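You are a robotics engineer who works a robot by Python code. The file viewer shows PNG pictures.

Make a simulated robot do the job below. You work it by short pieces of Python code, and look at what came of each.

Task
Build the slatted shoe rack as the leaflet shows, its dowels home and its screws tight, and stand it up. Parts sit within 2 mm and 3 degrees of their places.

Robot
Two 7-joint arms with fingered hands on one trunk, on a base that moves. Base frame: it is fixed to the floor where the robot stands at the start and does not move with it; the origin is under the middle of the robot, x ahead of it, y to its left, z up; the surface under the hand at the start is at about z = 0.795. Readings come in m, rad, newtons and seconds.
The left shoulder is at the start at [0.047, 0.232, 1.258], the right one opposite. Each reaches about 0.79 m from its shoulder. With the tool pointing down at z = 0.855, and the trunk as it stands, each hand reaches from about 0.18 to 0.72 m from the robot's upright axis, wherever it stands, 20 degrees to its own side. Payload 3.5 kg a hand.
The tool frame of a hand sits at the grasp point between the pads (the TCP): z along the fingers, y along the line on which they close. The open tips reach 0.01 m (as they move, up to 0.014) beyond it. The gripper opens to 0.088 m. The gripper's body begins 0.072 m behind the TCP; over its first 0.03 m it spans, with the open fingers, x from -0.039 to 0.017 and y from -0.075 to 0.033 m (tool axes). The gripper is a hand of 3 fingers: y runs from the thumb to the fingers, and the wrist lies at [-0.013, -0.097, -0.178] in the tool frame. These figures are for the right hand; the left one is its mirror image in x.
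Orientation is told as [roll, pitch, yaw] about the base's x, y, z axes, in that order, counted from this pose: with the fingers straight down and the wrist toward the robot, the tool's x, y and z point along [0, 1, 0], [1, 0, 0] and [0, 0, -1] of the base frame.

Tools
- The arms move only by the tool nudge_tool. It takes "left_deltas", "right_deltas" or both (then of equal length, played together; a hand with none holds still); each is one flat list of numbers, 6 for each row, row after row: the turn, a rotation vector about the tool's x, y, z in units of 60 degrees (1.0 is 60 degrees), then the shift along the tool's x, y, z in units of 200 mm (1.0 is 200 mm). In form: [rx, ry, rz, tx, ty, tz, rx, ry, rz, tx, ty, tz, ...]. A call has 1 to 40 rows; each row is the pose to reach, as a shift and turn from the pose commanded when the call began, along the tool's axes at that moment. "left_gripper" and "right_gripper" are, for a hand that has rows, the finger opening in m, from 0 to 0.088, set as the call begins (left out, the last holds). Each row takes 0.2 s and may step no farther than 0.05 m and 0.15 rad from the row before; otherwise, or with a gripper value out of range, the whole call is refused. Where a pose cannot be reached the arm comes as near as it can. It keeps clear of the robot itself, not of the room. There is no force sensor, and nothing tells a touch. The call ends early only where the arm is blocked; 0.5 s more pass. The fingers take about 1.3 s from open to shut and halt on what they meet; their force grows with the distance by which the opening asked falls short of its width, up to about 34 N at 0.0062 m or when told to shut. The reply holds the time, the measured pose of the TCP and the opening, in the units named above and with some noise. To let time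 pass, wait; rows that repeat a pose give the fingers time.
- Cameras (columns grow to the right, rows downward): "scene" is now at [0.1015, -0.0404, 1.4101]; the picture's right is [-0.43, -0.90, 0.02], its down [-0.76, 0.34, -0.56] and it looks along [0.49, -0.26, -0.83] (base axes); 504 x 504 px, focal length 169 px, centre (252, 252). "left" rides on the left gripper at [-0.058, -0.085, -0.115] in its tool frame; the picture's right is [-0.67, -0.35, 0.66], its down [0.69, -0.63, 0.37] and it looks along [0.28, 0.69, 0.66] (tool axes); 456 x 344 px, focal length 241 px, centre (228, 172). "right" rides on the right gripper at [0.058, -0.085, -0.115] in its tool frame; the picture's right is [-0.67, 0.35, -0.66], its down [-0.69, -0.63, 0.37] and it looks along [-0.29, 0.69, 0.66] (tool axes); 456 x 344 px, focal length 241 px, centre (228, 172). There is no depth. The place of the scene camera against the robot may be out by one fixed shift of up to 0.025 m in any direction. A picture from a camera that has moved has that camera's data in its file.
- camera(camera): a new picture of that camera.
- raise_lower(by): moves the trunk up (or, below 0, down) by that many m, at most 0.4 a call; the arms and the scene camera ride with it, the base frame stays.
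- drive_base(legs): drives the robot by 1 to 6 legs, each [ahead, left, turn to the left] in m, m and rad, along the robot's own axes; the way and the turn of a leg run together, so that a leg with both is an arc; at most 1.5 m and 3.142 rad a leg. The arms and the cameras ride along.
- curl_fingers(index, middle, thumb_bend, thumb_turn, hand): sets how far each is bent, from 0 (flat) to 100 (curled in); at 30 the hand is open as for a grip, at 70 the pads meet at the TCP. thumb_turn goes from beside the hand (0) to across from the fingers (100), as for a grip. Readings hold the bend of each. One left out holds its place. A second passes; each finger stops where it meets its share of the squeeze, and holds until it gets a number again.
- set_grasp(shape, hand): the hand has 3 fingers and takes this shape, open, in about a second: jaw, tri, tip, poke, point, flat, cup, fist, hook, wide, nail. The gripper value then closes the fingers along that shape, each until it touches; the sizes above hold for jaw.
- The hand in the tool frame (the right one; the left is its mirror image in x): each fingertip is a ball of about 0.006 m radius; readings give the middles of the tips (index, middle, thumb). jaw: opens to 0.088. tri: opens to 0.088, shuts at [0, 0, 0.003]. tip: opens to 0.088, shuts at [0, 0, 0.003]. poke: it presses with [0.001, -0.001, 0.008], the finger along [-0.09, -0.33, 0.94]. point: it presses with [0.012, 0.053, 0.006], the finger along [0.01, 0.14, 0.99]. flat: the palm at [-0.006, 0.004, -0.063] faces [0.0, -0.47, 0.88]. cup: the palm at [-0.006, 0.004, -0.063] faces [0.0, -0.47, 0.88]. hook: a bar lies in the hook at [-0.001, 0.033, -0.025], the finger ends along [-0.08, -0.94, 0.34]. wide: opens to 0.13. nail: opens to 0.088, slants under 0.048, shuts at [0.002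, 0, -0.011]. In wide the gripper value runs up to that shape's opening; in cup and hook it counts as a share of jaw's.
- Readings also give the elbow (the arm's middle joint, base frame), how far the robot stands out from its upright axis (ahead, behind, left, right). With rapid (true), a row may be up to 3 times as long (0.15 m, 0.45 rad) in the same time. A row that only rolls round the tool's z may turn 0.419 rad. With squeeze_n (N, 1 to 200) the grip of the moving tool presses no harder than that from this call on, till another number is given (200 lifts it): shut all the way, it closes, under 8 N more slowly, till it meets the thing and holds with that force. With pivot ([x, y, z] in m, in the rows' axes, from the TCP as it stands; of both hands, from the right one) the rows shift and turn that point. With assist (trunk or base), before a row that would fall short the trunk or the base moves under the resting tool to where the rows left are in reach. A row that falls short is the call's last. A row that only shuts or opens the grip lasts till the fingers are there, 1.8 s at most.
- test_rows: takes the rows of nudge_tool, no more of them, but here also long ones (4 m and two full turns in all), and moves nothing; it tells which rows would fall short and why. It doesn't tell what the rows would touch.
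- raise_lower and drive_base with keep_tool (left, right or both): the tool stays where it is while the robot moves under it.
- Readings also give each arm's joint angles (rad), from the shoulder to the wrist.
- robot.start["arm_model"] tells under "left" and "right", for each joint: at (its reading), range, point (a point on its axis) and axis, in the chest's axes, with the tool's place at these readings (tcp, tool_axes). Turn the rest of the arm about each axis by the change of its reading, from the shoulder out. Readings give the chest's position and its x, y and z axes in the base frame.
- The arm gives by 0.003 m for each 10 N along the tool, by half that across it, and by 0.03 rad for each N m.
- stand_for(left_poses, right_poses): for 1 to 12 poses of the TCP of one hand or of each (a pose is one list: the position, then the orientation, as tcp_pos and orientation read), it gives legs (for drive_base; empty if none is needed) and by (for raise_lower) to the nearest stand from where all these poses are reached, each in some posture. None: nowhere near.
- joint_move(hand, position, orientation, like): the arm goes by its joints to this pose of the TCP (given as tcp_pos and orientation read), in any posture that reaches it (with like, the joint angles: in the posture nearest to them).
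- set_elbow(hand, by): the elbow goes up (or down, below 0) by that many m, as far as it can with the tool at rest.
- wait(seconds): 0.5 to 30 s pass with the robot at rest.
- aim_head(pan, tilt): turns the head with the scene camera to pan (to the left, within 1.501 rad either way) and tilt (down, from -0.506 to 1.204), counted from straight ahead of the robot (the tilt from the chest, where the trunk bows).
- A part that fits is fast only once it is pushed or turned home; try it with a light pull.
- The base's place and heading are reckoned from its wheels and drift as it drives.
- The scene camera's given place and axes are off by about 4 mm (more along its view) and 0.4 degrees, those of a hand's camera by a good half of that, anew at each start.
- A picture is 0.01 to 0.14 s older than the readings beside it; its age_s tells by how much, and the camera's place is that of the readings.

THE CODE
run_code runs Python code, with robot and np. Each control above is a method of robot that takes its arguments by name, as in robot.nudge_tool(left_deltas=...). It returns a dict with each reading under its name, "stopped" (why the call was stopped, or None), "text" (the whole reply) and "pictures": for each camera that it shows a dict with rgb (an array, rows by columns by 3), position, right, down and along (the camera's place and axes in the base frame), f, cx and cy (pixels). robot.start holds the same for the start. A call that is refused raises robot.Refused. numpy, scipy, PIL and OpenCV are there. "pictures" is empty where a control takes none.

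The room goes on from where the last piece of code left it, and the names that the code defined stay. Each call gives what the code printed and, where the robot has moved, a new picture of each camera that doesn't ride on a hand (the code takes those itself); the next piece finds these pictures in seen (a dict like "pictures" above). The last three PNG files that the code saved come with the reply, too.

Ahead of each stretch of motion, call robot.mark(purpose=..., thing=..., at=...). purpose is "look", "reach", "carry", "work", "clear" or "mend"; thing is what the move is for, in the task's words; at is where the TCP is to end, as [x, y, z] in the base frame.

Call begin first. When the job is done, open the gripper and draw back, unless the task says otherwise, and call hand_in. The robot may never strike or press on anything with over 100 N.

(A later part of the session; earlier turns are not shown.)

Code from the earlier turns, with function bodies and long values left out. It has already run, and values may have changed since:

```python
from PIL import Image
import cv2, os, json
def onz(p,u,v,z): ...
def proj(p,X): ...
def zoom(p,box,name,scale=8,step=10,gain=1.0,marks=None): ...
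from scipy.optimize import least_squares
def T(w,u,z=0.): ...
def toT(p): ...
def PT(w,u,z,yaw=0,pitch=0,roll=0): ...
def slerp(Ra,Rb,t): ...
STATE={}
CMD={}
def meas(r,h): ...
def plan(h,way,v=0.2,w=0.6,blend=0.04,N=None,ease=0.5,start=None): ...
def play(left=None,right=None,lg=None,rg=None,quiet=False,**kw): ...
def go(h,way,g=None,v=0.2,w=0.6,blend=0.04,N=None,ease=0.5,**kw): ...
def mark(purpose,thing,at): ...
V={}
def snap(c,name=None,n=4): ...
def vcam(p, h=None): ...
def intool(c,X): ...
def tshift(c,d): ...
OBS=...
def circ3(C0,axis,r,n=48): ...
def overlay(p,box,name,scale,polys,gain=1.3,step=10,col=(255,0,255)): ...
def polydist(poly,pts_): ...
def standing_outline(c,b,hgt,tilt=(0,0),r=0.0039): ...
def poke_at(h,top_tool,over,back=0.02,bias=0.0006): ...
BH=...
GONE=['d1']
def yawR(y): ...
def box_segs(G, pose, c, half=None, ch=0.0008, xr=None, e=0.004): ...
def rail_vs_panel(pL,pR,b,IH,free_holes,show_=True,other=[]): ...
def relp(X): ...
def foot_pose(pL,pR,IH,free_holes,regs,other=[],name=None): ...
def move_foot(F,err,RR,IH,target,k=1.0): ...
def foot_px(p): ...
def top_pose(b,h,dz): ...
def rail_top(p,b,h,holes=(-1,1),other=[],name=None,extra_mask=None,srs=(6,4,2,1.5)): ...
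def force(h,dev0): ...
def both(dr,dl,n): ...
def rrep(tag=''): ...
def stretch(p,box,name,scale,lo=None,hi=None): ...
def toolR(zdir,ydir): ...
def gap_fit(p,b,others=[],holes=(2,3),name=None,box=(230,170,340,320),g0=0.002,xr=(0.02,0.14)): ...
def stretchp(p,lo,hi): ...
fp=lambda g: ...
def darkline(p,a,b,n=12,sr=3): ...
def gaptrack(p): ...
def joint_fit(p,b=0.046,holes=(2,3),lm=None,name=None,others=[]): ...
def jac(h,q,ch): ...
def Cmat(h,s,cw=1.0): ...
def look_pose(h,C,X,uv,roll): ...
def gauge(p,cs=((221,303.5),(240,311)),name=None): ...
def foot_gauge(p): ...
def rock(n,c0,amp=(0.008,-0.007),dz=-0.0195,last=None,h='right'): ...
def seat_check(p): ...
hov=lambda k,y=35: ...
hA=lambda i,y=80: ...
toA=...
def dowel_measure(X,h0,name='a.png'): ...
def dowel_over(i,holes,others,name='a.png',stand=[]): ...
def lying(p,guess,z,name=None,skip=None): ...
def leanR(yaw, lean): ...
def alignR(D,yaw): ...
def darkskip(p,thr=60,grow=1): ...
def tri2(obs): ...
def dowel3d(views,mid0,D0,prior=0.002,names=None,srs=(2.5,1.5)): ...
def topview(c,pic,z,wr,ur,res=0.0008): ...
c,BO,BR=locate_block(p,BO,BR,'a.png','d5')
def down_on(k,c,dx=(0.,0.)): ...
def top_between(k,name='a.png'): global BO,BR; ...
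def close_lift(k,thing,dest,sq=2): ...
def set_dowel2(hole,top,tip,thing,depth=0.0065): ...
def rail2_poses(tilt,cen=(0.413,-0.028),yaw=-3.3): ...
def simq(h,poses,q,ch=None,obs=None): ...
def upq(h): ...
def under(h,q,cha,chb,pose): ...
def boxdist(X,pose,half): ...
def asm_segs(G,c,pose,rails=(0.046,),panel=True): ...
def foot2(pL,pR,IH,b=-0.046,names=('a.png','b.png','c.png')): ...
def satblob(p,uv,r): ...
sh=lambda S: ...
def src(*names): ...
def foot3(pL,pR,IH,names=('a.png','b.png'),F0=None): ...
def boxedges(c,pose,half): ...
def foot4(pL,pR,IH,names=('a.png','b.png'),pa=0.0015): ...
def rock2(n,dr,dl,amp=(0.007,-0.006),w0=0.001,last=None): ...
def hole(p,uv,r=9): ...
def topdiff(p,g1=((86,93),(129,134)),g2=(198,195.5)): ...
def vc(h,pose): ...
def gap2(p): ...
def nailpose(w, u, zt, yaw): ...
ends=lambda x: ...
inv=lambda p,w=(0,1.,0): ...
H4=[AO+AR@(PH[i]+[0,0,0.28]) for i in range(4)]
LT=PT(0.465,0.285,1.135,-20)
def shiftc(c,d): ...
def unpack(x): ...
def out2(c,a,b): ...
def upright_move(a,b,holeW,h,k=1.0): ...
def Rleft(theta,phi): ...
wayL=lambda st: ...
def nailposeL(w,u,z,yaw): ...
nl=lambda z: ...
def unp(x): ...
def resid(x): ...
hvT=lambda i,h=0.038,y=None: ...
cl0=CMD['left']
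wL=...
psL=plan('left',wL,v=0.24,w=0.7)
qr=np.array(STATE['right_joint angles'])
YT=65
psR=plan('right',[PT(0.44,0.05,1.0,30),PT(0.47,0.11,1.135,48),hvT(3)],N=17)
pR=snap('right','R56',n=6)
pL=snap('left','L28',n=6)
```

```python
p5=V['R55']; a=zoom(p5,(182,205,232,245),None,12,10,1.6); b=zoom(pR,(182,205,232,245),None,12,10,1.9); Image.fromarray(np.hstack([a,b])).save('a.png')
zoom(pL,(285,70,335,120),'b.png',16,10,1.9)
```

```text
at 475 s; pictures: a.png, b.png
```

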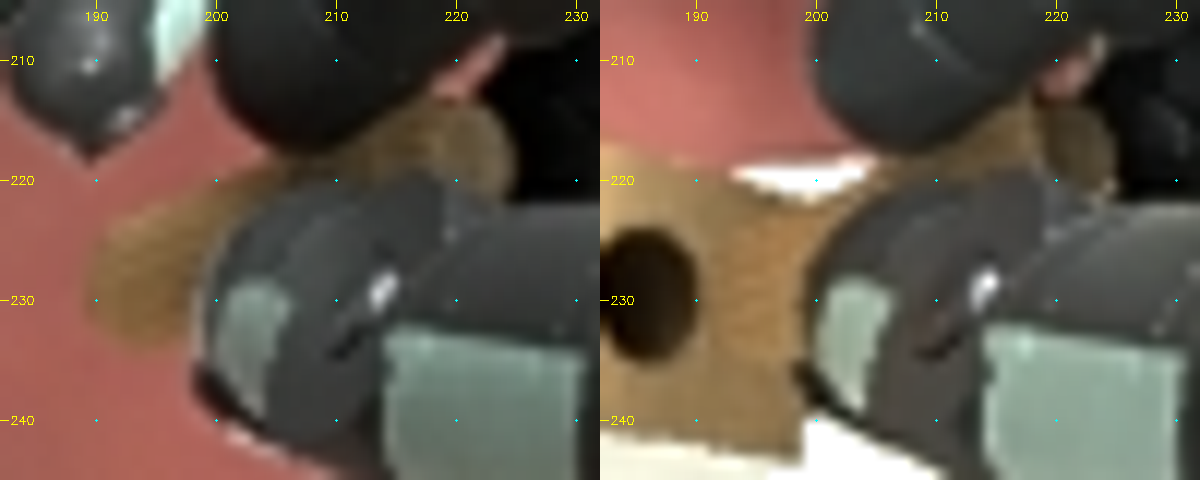

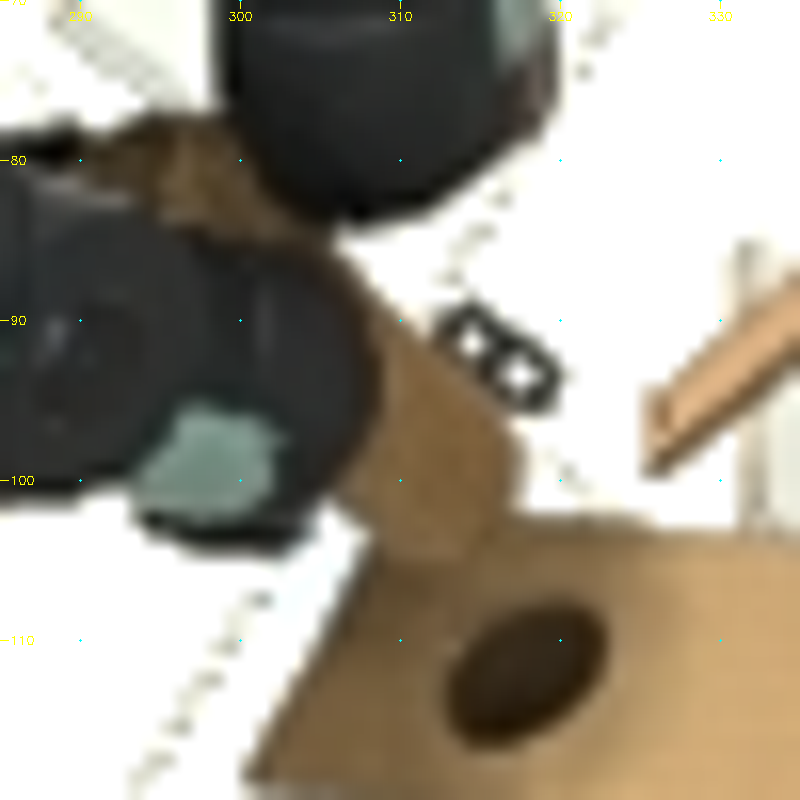

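```python
pR=snap('right','R56',n=16); pL=snap('left','L28',n=12)
def ratio(p,k=900): r=p['rgb']+1; g=cv2.GaussianBlur(r,(0,0),0.6); x=(g[:,:,0]/g[:,:,1]-1.15)*k; return dict(p,rgb=np.repeat(np.clip(x,0,255)[:,:,None],3,2))
a=zoom(ratio(pR),(178,205,228,245),None,12,10,1.0); b=zoom(pR,(178,205,228,245),None,12,10,1.9); Image.fromarray(np.hstack([a,b])).save('a.png')
a=zoom(ratio(pL),(285,70,335,120),None,12,10,1.0); b=zoom(pL,(285,70,335,120),None,12,10,2.2); Image.fromarray(np.hstack([a,b])).save('b.png')
```

```text
at 475 s; pictures: a.png, b.png
```

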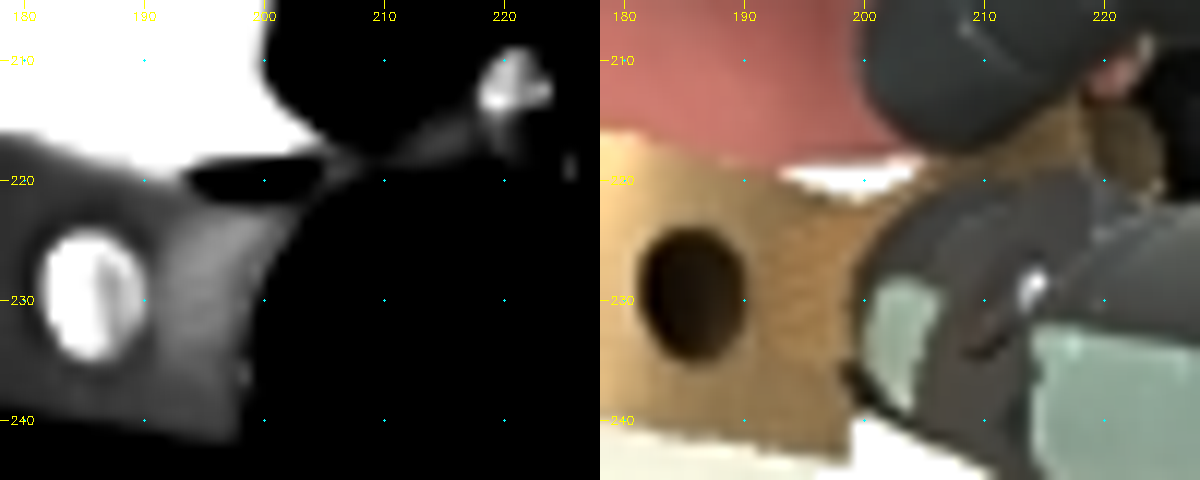

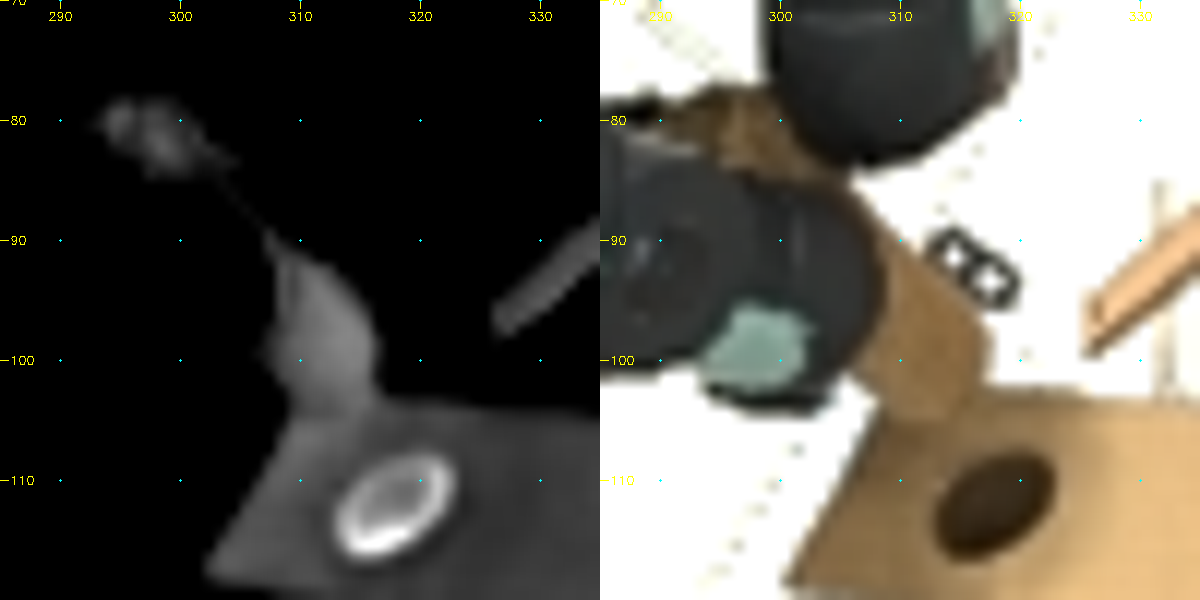

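```python
def joint_ins(pR,pL,i,ptsR,ptsL,hRs,hLs,names=('a.png','b.png')):
    cR_=vcam(pR); cL_=vcam(pL); tR,RtR=cR_['tool']; tp=pR['tips']; ring=np.array([(tp[0,0]+tp[1,0])/2*0.7+tp[2,0]*0.3,((tp[0,1]+tp[1,1])/2+tp[2,1])/2,0.003])
    def unp(x):
        D=np.array([x[3],x[4],1.]); D/=np.linalg.norm(D); a=x[:3]; return a,a+0.03*D,shiftc(cL_,x[5:8]),x[8:11]
    W=lambda t:tR+RtR@t
    def resid(x):
        a,b,cl,dh=unp(x); r0=a+(b-a)*(0.003-a[2])/(b[2]-a[2])
        return np.concatenate([polydist(out2(cR_,W(a),W(b)),ptsR)/0.45,polydist(out2(cl,W(a),W(b)),ptsL)/0.45 if len(ptsL) else [],(r0-ring)[:2]/0.0012,x[3:5]/0.12,x[5:8]/0.002,dh/0.003]+[(proj(cR_,H4[j]+dh)-uv)/0.2 for j,uv in hRs.items()]+[(proj(cl,H4[j]+dh)-uv)/0.2 for j,uv in hLs.items()])
    x0=np.zeros(11); x0[2]=-0.004; s=least_squares(resid,x0,loss='soft_l1',x_scale=[1e-3]*3+[.03]*2+[1e-3]*6); x=s.x; a,b,cl,dh=unp(x)
    ht=RtR.T@(H4[i]+dh-tR); print('top',(a*1e3).round(1),'tip',(b*1e3).round(1),'hole',(ht*1e3).round(1),'hole-tip',((ht-b)*1e3).round(1),'cam off',toT(x[5:8]*1e3).round(1),'dh',toT(dh*1e3).round(1),'rms %.2f'%s.fun.std())
    overlay(pR,(175,205,235,250),names[0],14,[out2(cR_,W(a),W(b)),proj(cR_,circ3(H4[i]+dh,[0,0,1],0.004))],gain=1.7)
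    if len(ptsL): u,v=proj(cl,W(b)).astype(int); overlay(pL,(u-30,v-30,u+25,v+25),names[1],14,[out2(cl,W(a),W(b)),proj(cl,circ3(H4[i]+dh,[0,0,1],0.004))],gain=1.9)
    return a,b,ht,dh
ptsR=np.array([[200,222],[204.5,219],[191.5,230],[196,235.3],[193,225],[192.5,233.5],[225,219],[221,213.3],[223.8,215.5]])
ptsL=np.array([[306,85.5],[310,89.7],[314,93.8],[317,96.8],[317.7,99],[316.7,102],[314,104.3],[311,105.3],[306,101.3],[308.5,103.5],[297,77.2],[293,77.8]])
top,tip,ht,dh=joint_ins(pR,pL,3,ptsR,ptsL,{2:hole(pR,(144.5,220.5),10),3:hole(pR,(185.7,229.6),7)},{2:hole(pL,(358,118),10),3:hole(pL,(318,112),7)})
```

```text
top [ 0.   1.2 -3.3] tip [-1.6 -1.5 26.5] hole [ 0.8  0.4 36.5] hole-tip [ 2.4  1.9 10. ] cam off [-1.1 -0.4 -0.4] dh [-1.2  2.  -0.2] rms 0.96
at 475 s; pictures: a.png, b.png
```

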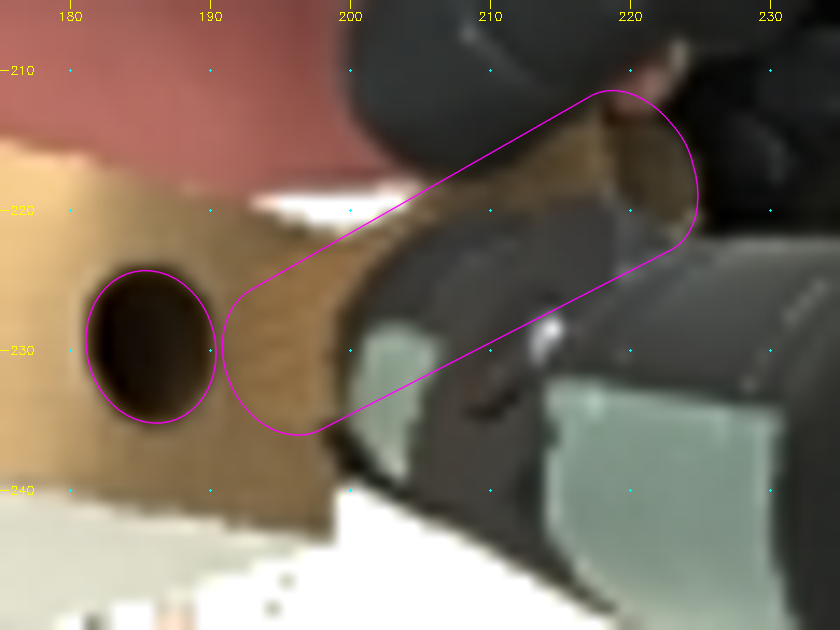

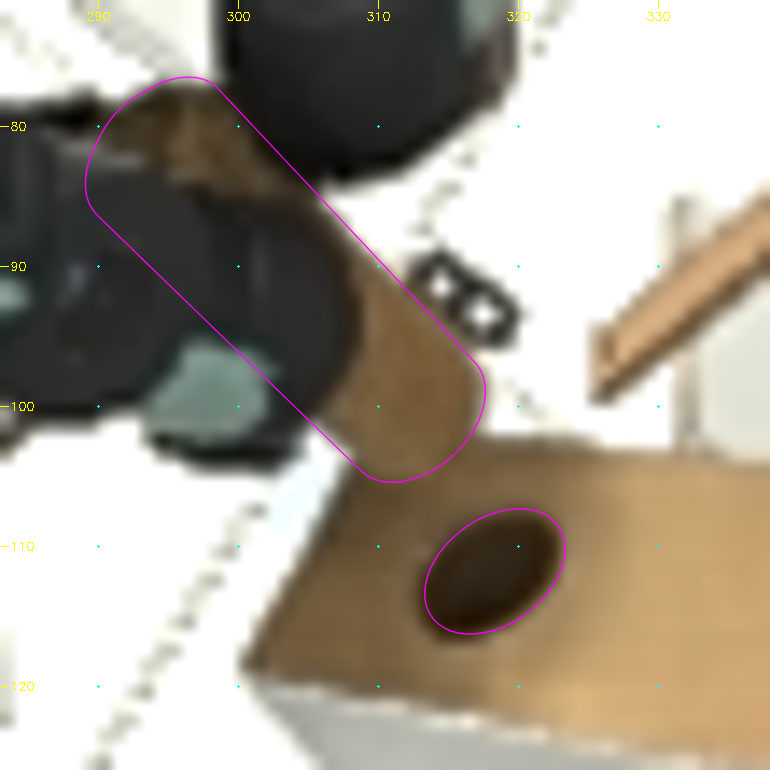

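```python
d=ht-tip; c0=CMD['right']; mark('work','dowel (into the far rail\'s far hole)',tshift(c0,d+[0,0,0.0065])[0])
go('right',[tshift(c0,d-[0,0,0.0025])],N=2)
pR=snap('right',n=12); pL=snap('left',n=10)
a=zoom(ratio(pR),(178,205,228,245),None,12,10,1.0); b=zoom(pR,(178,205,228,245),None,12,10,1.9); Image.fromarray(np.hstack([a,b])).save('a.png')
a=zoom(ratio(pL),(285,75,335,125),None,12,10,1.0); b=zoom(pL,(285,75,335,125),None,12,10,2.2); Image.fromarray(np.hstack([a,b])).save('b.png'); print(STATE['right_fingertips'])
```

```text
right t=475.9 T [0.4858 0.1936 1.1231] rpy [ 0.2 -0.1 64.8] dev mm [0.2 1.  0. ] deg [ 0.18  0.11 -0.22] grip 0.0024 elb [ 0.34 -0.17  1.29] q [ 2.15  0.66 -1.63  1.23  2.29 -1.06  0.45] 
[[0.0068, 0.0044, 0.0045], [-0.0077, 0.0064, 0.0033], [-0.0005, -0.0086, 0.0024]]
at 476 s; pictures: scene, a.png, b.png
```

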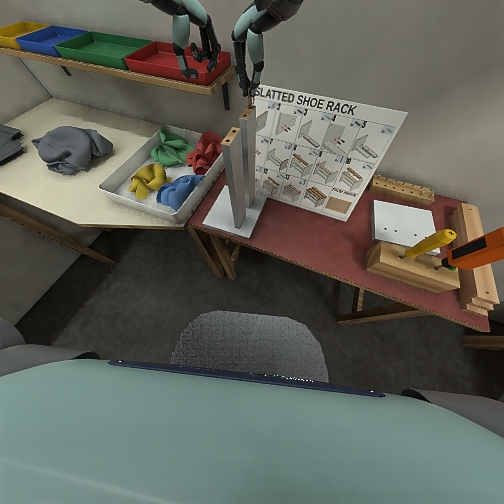

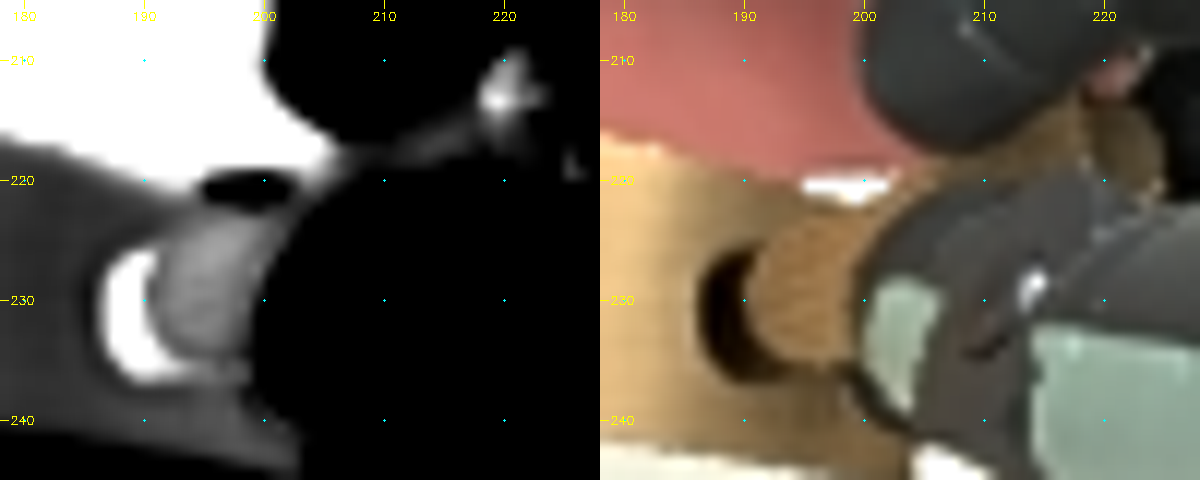

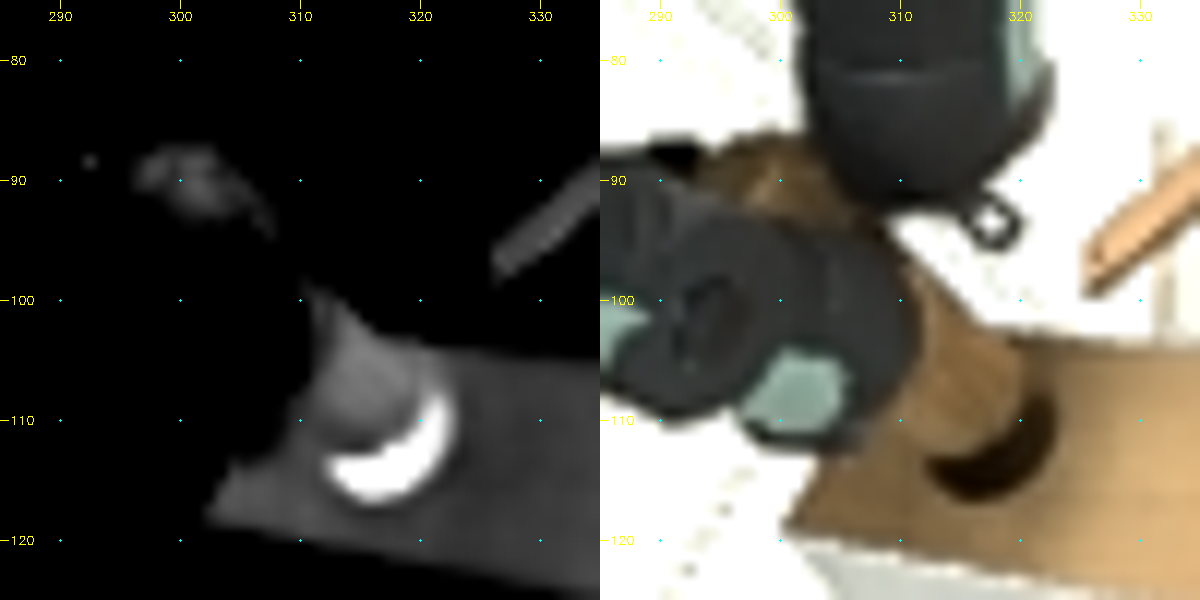

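```python
c0=CMD['right']; lean=(tip-top)[:2]*0.65; dev0=(meas(STATE,'right')[0]-c0[0])[2]
b_=tshift(c0,(0,0.0002,0.0063)); e_=tshift(c0,(lean[0],lean[1]+0.0002,0.0043+0.0075))
play(right=plan('right',[b_,e_],v=0.014,ease=0.2,blend=0.001)); print(STATE['right_fingertips'],force('right',dev0))
pR=snap('right',n=8); pL=snap('left',n=8)
zoom(pR,(178,205,238,250),'a.png',12,10,1.9); zoom(pL,(285,85,335,135),'b.png',12,10,2.2)
```

```text
right t=477.4 T [0.4856 0.1916 1.1126] rpy [ 0.2 -0.2 64.8] dev mm [-0.4  0.9  1.3] deg [ 0.28  0.06 -0.21] grip 0.003 elb [ 0.34 -0.17  1.29] q [ 2.14  0.66 -1.64  1.25  2.26 -1.03  0.45] 
[[0.0067, 0.0029, 0.0035], [-0.0077, 0.0064, 0.0033], [-0.0005, -0.0086, 0.0024]] 4.333333333333597
at 477 s; pictures: scene, a.png, b.png
```

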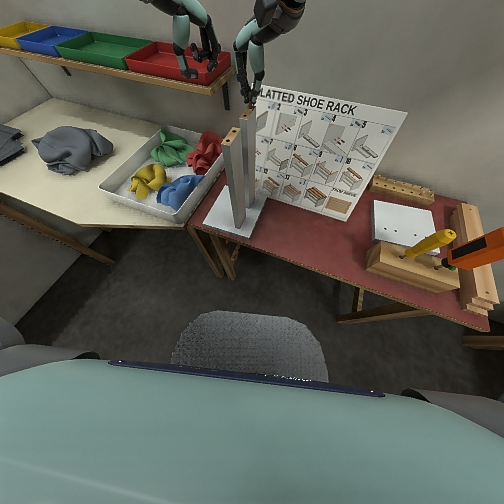

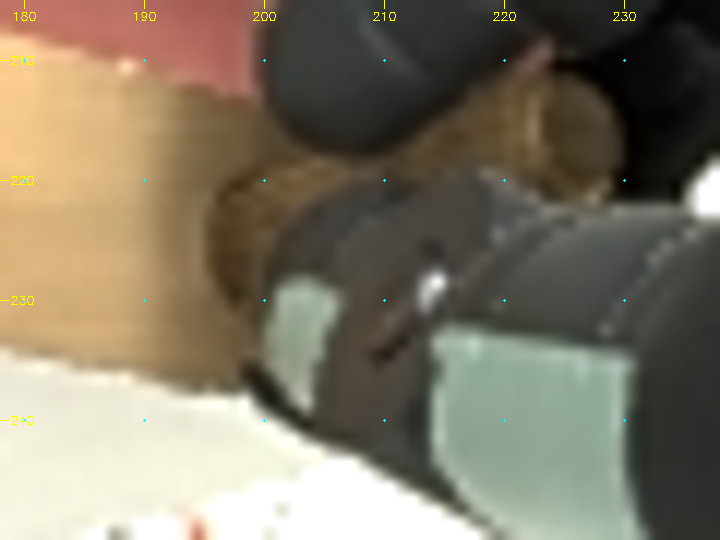

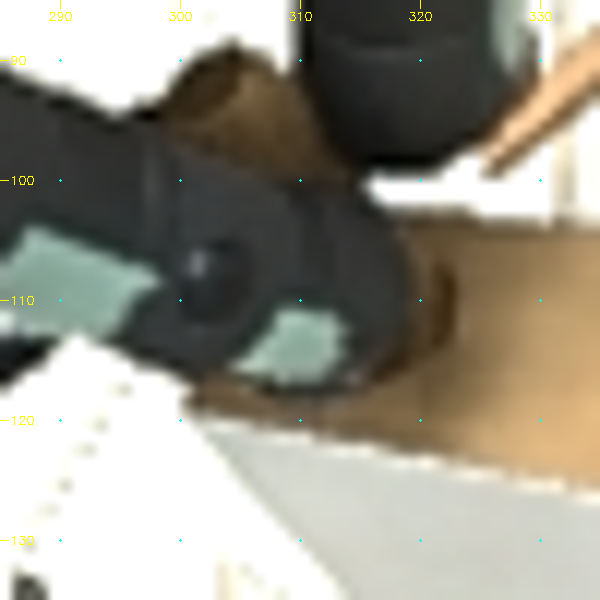

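```python
play(right=[CMD['right']]*2,rg=0.013); print(STATE['right_fingertips'])
pR=snap('right',n=8); pL=snap('left',n=8); cR_=vcam(pR)
hn=hole(pR,(157,214),12); print(hn)
X=onz(cR_,*hn,H4[2][2])+(H4[3]-H4[2])
overlay(pR,(178,200,238,245),'a.png',14,[standing_outline(cR_,X,0.027)],gain=1.9); zoom(pL,(285,80,335,130),'b.png',12,10,2.2)
```

```text
right t=478.9 T [0.485  0.1925 1.111 ] rpy [ 0.2 -0.1 64.8] dev mm [-0.9  1.8 -0.3] deg [ 0.18  0.11 -0.22] grip 0.0115 elb [ 0.34 -0.17  1.29] q [ 2.14  0.66 -1.64  1.25  2.26 -1.03  0.45] 
[[0.0068, 0.0132, 0.0037], [-0.007, 0.0122, 0.0032], [0.0004, -0.0128, 0.0026]]
[157.83742123 215.0017256 ]
at 479 s; pictures: scene, a.png, b.png
```

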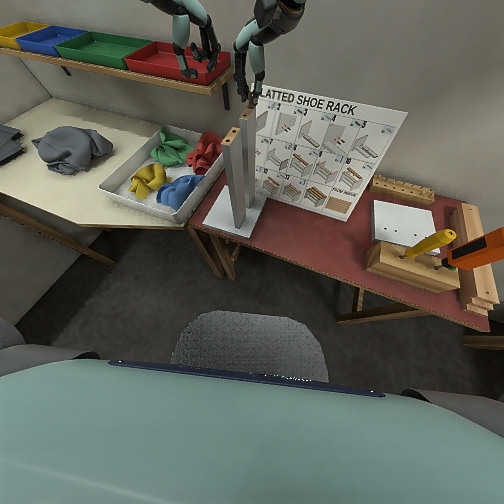

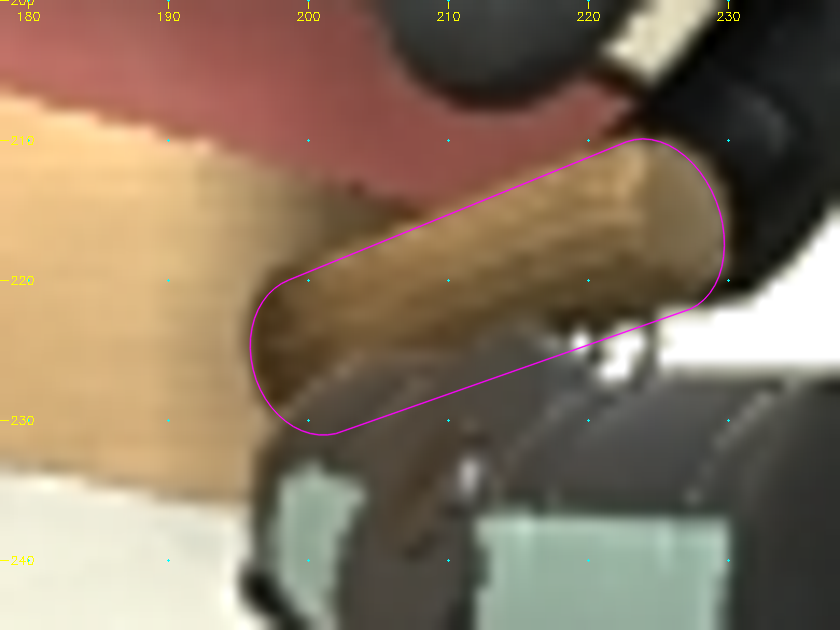

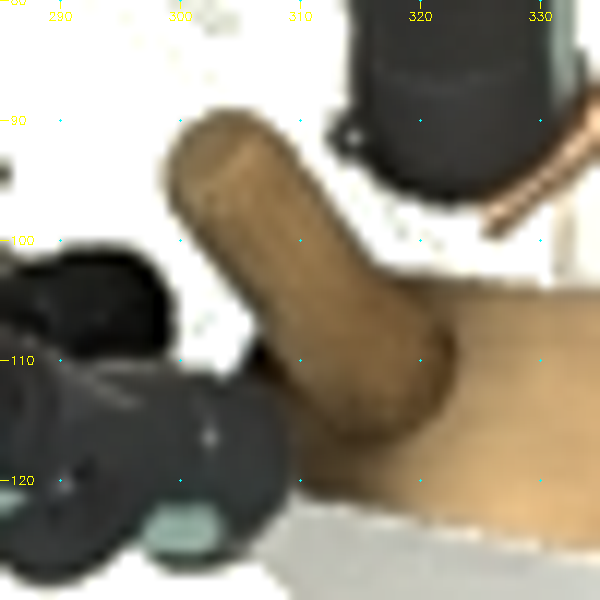

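```python
topT=intool(cR_,X+[0,0,0.027]); print(topT)
c0=CMD['right']; go('right',[tshift(c0,(0,0,-0.0225))],v=0.06)
pR=snap('right',n=6); cR_=vcam(pR); hn=hole(pR,proj(cR_,X+H4[2]-H4[3]),12); X=onz(cR_,*hn,H4[2][2])+(H4[3]-H4[2]); topT2=intool(cR_,X+[0,0,0.027]); print(topT2)
overlay(pR,(170,195,240,250),'a.png',12,[standing_outline(cR_,X,0.027)],gain=1.6)
```

```text
[ 0.00011819  0.00021437 -0.00852009]
right t=480.0 T [0.4862 0.192  1.1325] rpy [ 0.2 -0.1 64.8] dev mm [ 0.3  1.3 -1.3] deg [ 0.2   0.16 -0.22] grip 0.0113 elb [ 0.34 -0.17  1.3 ] q [ 2.16  0.66 -1.61  1.21  2.31 -1.1   0.44] 
[ 0.00018824 -0.00059239  0.0129784 ]
at 480 s; pictures: scene, a.png
```

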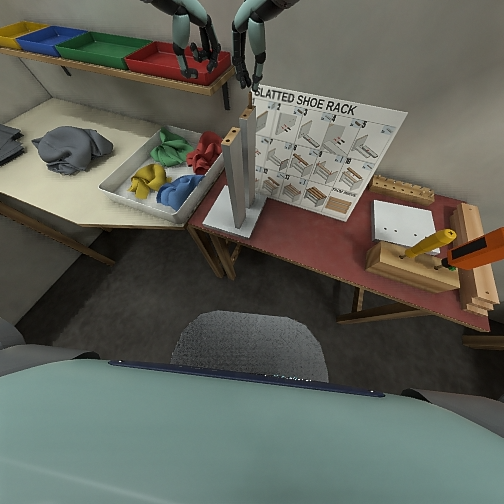

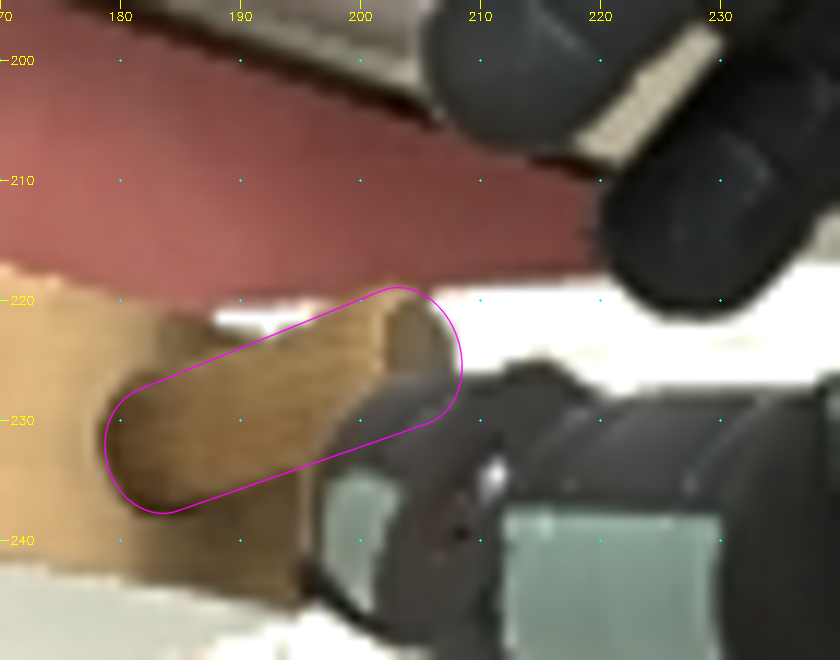

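```python
mark('work','dowel (press it home in the far rail)',X+[0,0,0.022])
dev0=(meas(STATE,'right')[0]-CMD['right'][0])[2]
poke_at('right',np.array([0.0004,-0.0004,0.0132]),0.026,back=0)
def tipz(h='right',k=0): p,Rm=meas(STATE,h); return toT(p+Rm@np.array(STATE[h+'_fingertips'][k]))
print(tipz().round(4),toT(X).round(4))
pR=snap('right',n=6); pL=snap('left',n=6); zoom(pR,(170,180,250,240),'a.png',10,10,1.7); zoom(pL,(280,70,345,130),'b.png',12,10,2.0)
```

```text
right t=482.5 T [0.4853 0.1786 1.1172] rpy [ 0.2 -1.5 64.6] dev mm [-1.   2.3 13.2] deg [ 1.45 -0.43 -0.44] grip 0.0122 elb [ 0.34 -0.19  1.29] q [ 2.16  0.72 -1.66  1.31  2.27 -0.99  0.44] 
force ~48 N [0.0072, 0.0106, 0.0019]
[0.4834 0.1913 1.1156] [0.4858 0.1916 1.0925]
at 482 s; pictures: scene, a.png, b.png
```

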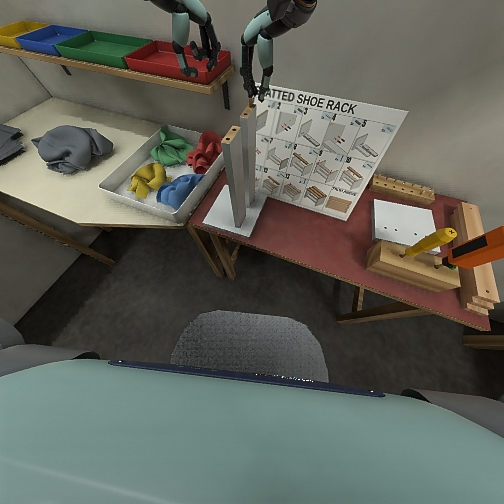

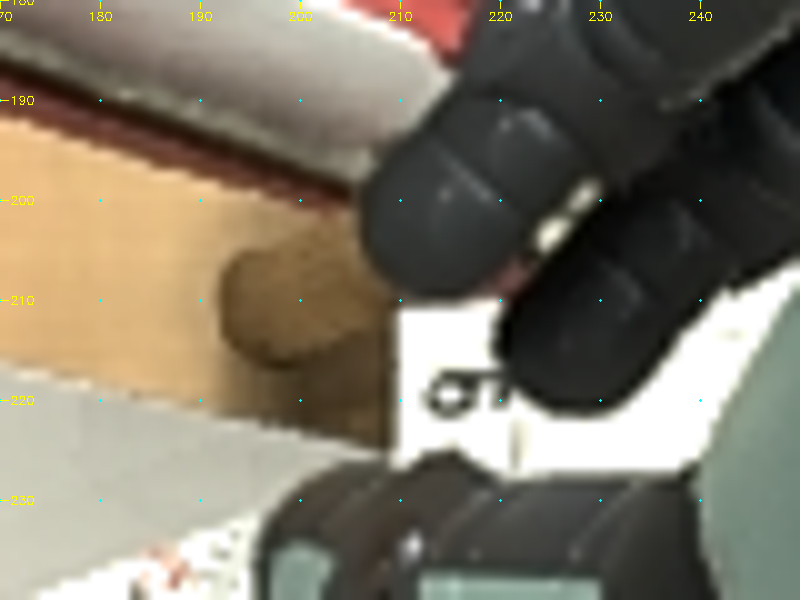

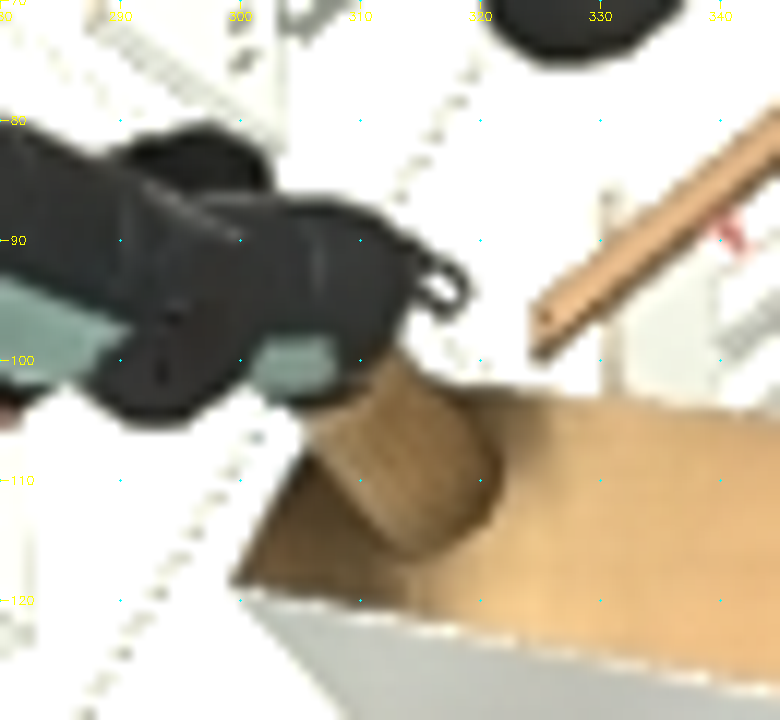

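```python
go('right',[tshift(CMD['right'],(0,0,0.0045))],N=2); print('F',force('right',dev0),tipz().round(4),STATE['right_fingertips'][0])
pL1=pL; pL=snap('left',n=6); a=zoom(pL1,(285,80,335,125),None,12,10,2.0); b=zoom(pL,(285,80,335,125),None,12,10,2.0); Image.fromarray(np.hstack([a,b])).save('a.png')
```

```text
right t=483.4 T [0.4852 0.1773 1.1141] rpy [ 0.1 -1.6 64.8] dev mm [-1.1  1.  14.6] deg [ 1.48 -0.63 -0.16] grip 0.0101 elb [ 0.34 -0.18  1.29] q [ 2.15  0.72 -1.66  1.31  2.26 -0.99  0.43] 
F 53.000000000000085 [0.4831 0.1902 1.1103] [0.0073, 0.0107, 0.0041]
at 483 s; pictures: scene, a.png
```

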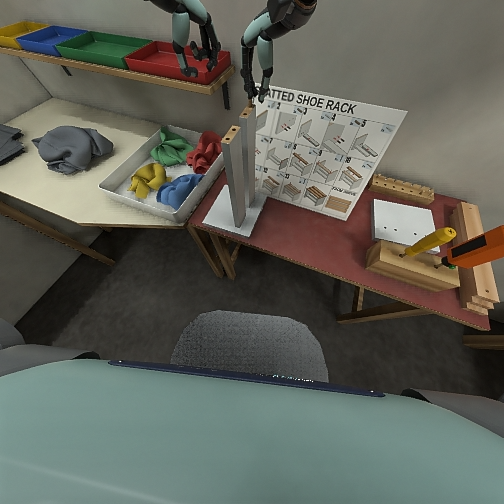

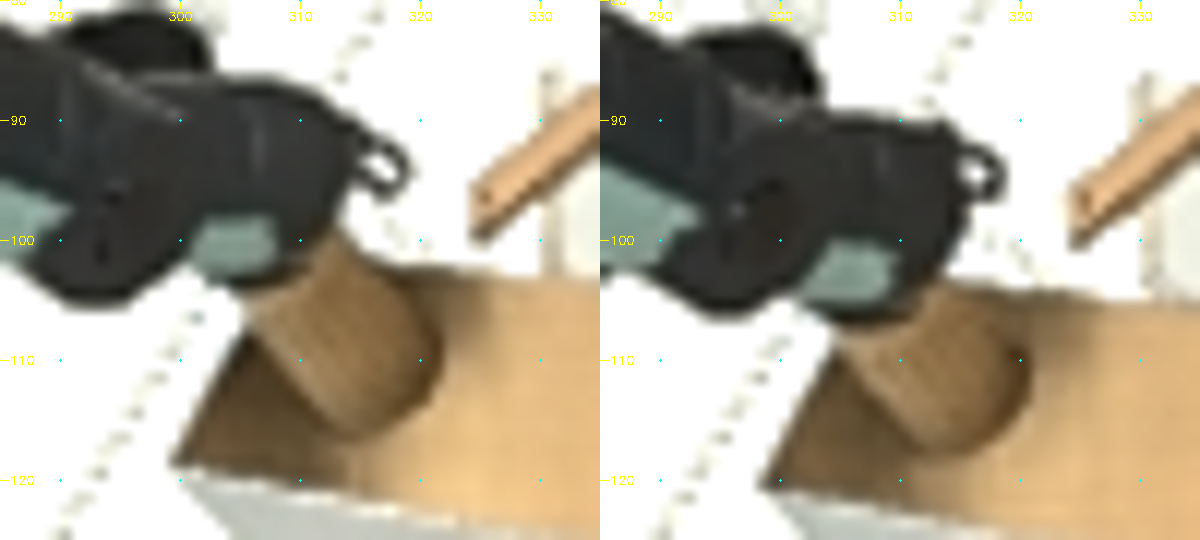

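```python
go('right',[tshift(CMD['right'],(0,0,0.004))],N=2); print('F',force('right',dev0),tipz().round(4),STATE['right_fingertips'][0])
pL1=pL; pL=snap('left',n=6); a=zoom(pL1,(285,80,335,125),None,12,10,2.0); b=zoom(pL,(285,80,335,125),None,12,10,2.0); Image.fromarray(np.hstack([a,b])).save('a.png')
```

```text
right t=484.1 T [0.4849 0.1772 1.1144] rpy [ 0.1 -1.5 64.8] dev mm [-1.4  0.9 18.9] deg [ 1.45 -0.55 -0.21] grip 0.0119 elb [ 0.34 -0.18  1.29] q [ 2.15  0.72 -1.66  1.31  2.26 -0.99  0.44] 
F 67.33333333333333 [0.4833 0.1905 1.1115] [0.0071, 0.0113, 0.0032]
at 484 s; pictures: scene, a.png
```

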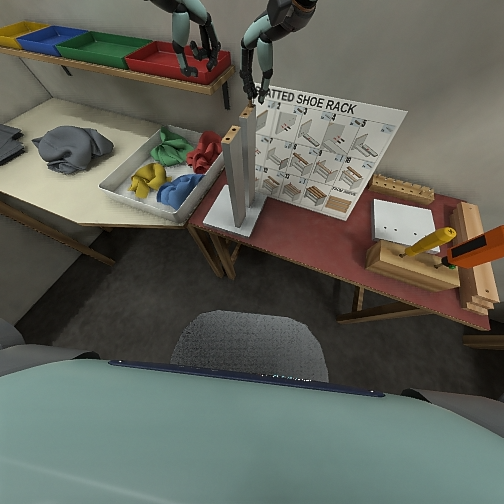

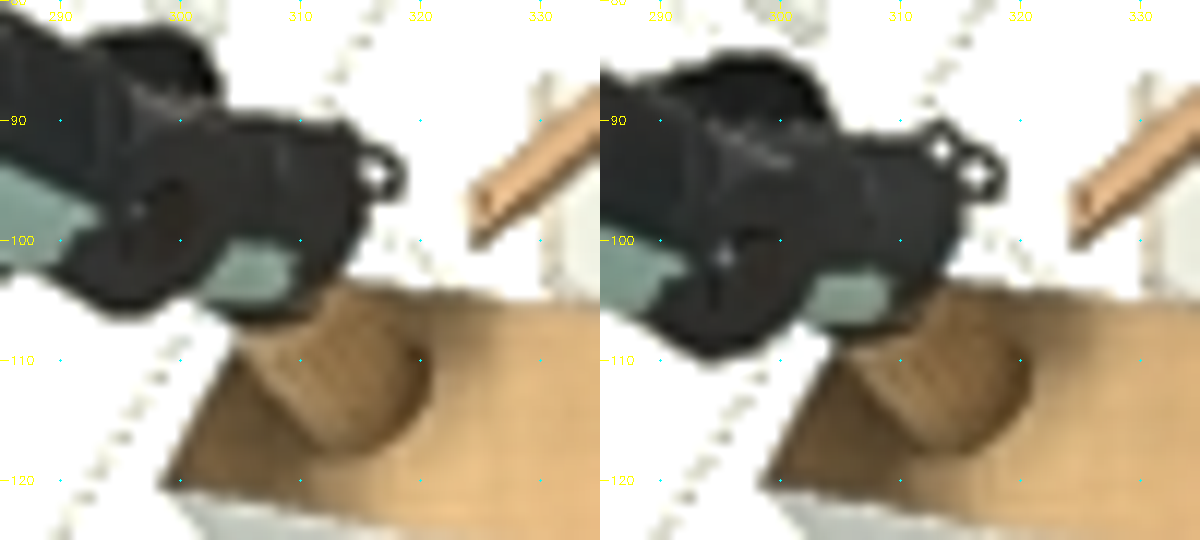

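```python
mark('clear','dowel',tshift(CMD['right'],(0,-0.012,-0.04))[0])
go('right',[tshift(CMD['right'],(0,0,-0.028)),tshift(CMD['right'],(0,-0.012,-0.04))],v=0.09,blend=0.005)
pR=snap('right',n=8); pL=snap('left',n=8); cL_=vcam(pL)
hn=hole(pL,(357,119),10); XL=onz(cL_,*hn,H4[2][2])+(H4[3]-H4[2])
overlay(pL,(290,85,335,125),'b.png',18,[standing_outline(cL_,XL,h) for h in(0.0125,)],gain=1.9)
cR_=vcam(pR); hn=hole(pR,proj(cR_,X+H4[2]-H4[3]),12); X=onz(cR_,*hn,H4[2][2])+(H4[3]-H4[2]); u,v=proj(cR_,X).astype(int)
overlay(pR,(u-15,v-20,u+30,v+20),'a.png',18,[standing_outline(cR_,X,0.0125)],gain=1.6)
```

```text
right t=485.6 T [0.4816 0.1668 1.1356] rpy [-0.1  0.2 65.1] dev mm [0.4 1.4 0.1] deg [-0.23  0.04  0.07] grip 0.012 elb [ 0.34 -0.19  1.3 ] q [ 2.19  0.75 -1.64  1.32  2.31 -1.08  0.45]
at 486 s; pictures: scene, b.png, a.png
```

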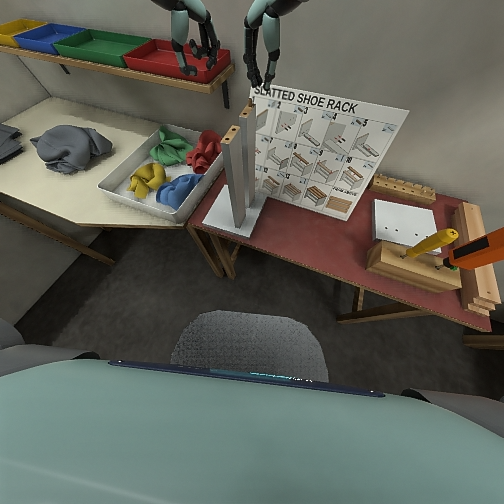

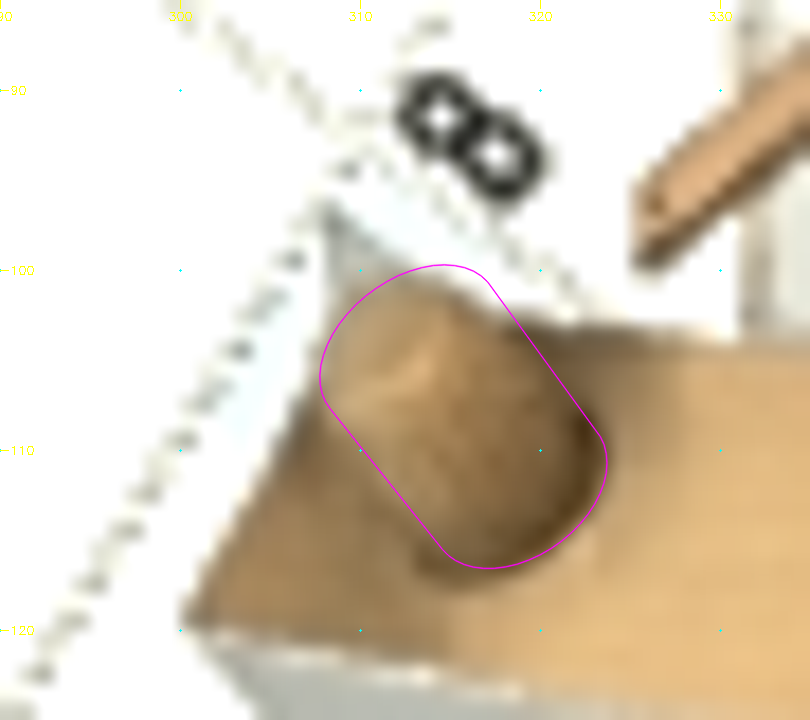

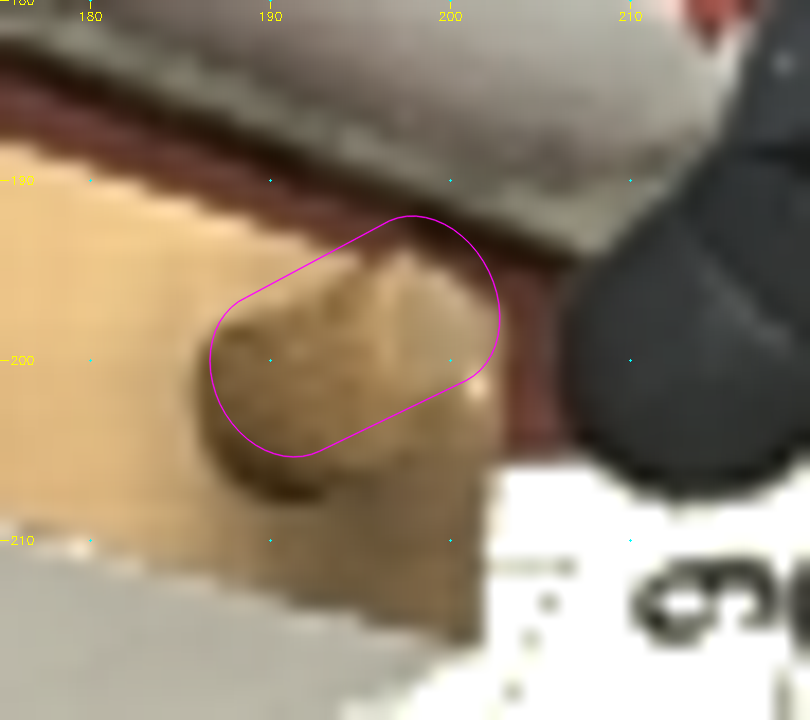

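```python
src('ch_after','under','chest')
print({k:toT(BO+BR@BH[k]).round(3) for k in BH},GONE)
print(STATE['stands out'],STATE['trunk travel left (down, up)'],STATE['chest position'])
print('toA' in globals()); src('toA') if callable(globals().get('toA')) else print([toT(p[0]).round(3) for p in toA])
```

```text
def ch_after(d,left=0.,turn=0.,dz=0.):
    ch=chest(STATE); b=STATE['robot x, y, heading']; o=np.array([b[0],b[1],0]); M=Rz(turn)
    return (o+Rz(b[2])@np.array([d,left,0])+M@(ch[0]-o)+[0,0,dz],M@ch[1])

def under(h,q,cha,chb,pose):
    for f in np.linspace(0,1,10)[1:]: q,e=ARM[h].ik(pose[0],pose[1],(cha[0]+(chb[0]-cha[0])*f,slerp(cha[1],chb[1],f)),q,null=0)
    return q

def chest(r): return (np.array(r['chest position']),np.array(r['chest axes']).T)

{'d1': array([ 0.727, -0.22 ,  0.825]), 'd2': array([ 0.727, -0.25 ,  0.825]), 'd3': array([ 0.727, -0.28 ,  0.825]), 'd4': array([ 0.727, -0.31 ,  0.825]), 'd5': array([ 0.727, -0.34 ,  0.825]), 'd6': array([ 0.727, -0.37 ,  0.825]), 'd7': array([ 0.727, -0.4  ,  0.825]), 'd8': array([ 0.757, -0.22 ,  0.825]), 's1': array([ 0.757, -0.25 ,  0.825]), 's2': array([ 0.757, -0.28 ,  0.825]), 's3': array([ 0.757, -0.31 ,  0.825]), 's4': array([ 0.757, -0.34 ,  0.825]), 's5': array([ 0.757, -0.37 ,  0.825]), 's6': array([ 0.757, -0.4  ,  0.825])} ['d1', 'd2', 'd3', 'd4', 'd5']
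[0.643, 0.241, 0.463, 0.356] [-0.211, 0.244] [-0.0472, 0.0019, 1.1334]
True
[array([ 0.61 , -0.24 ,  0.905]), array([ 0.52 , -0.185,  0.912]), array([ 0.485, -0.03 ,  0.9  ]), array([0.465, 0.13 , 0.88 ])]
at 486 s; pictures: none, as the robot has not moved
```

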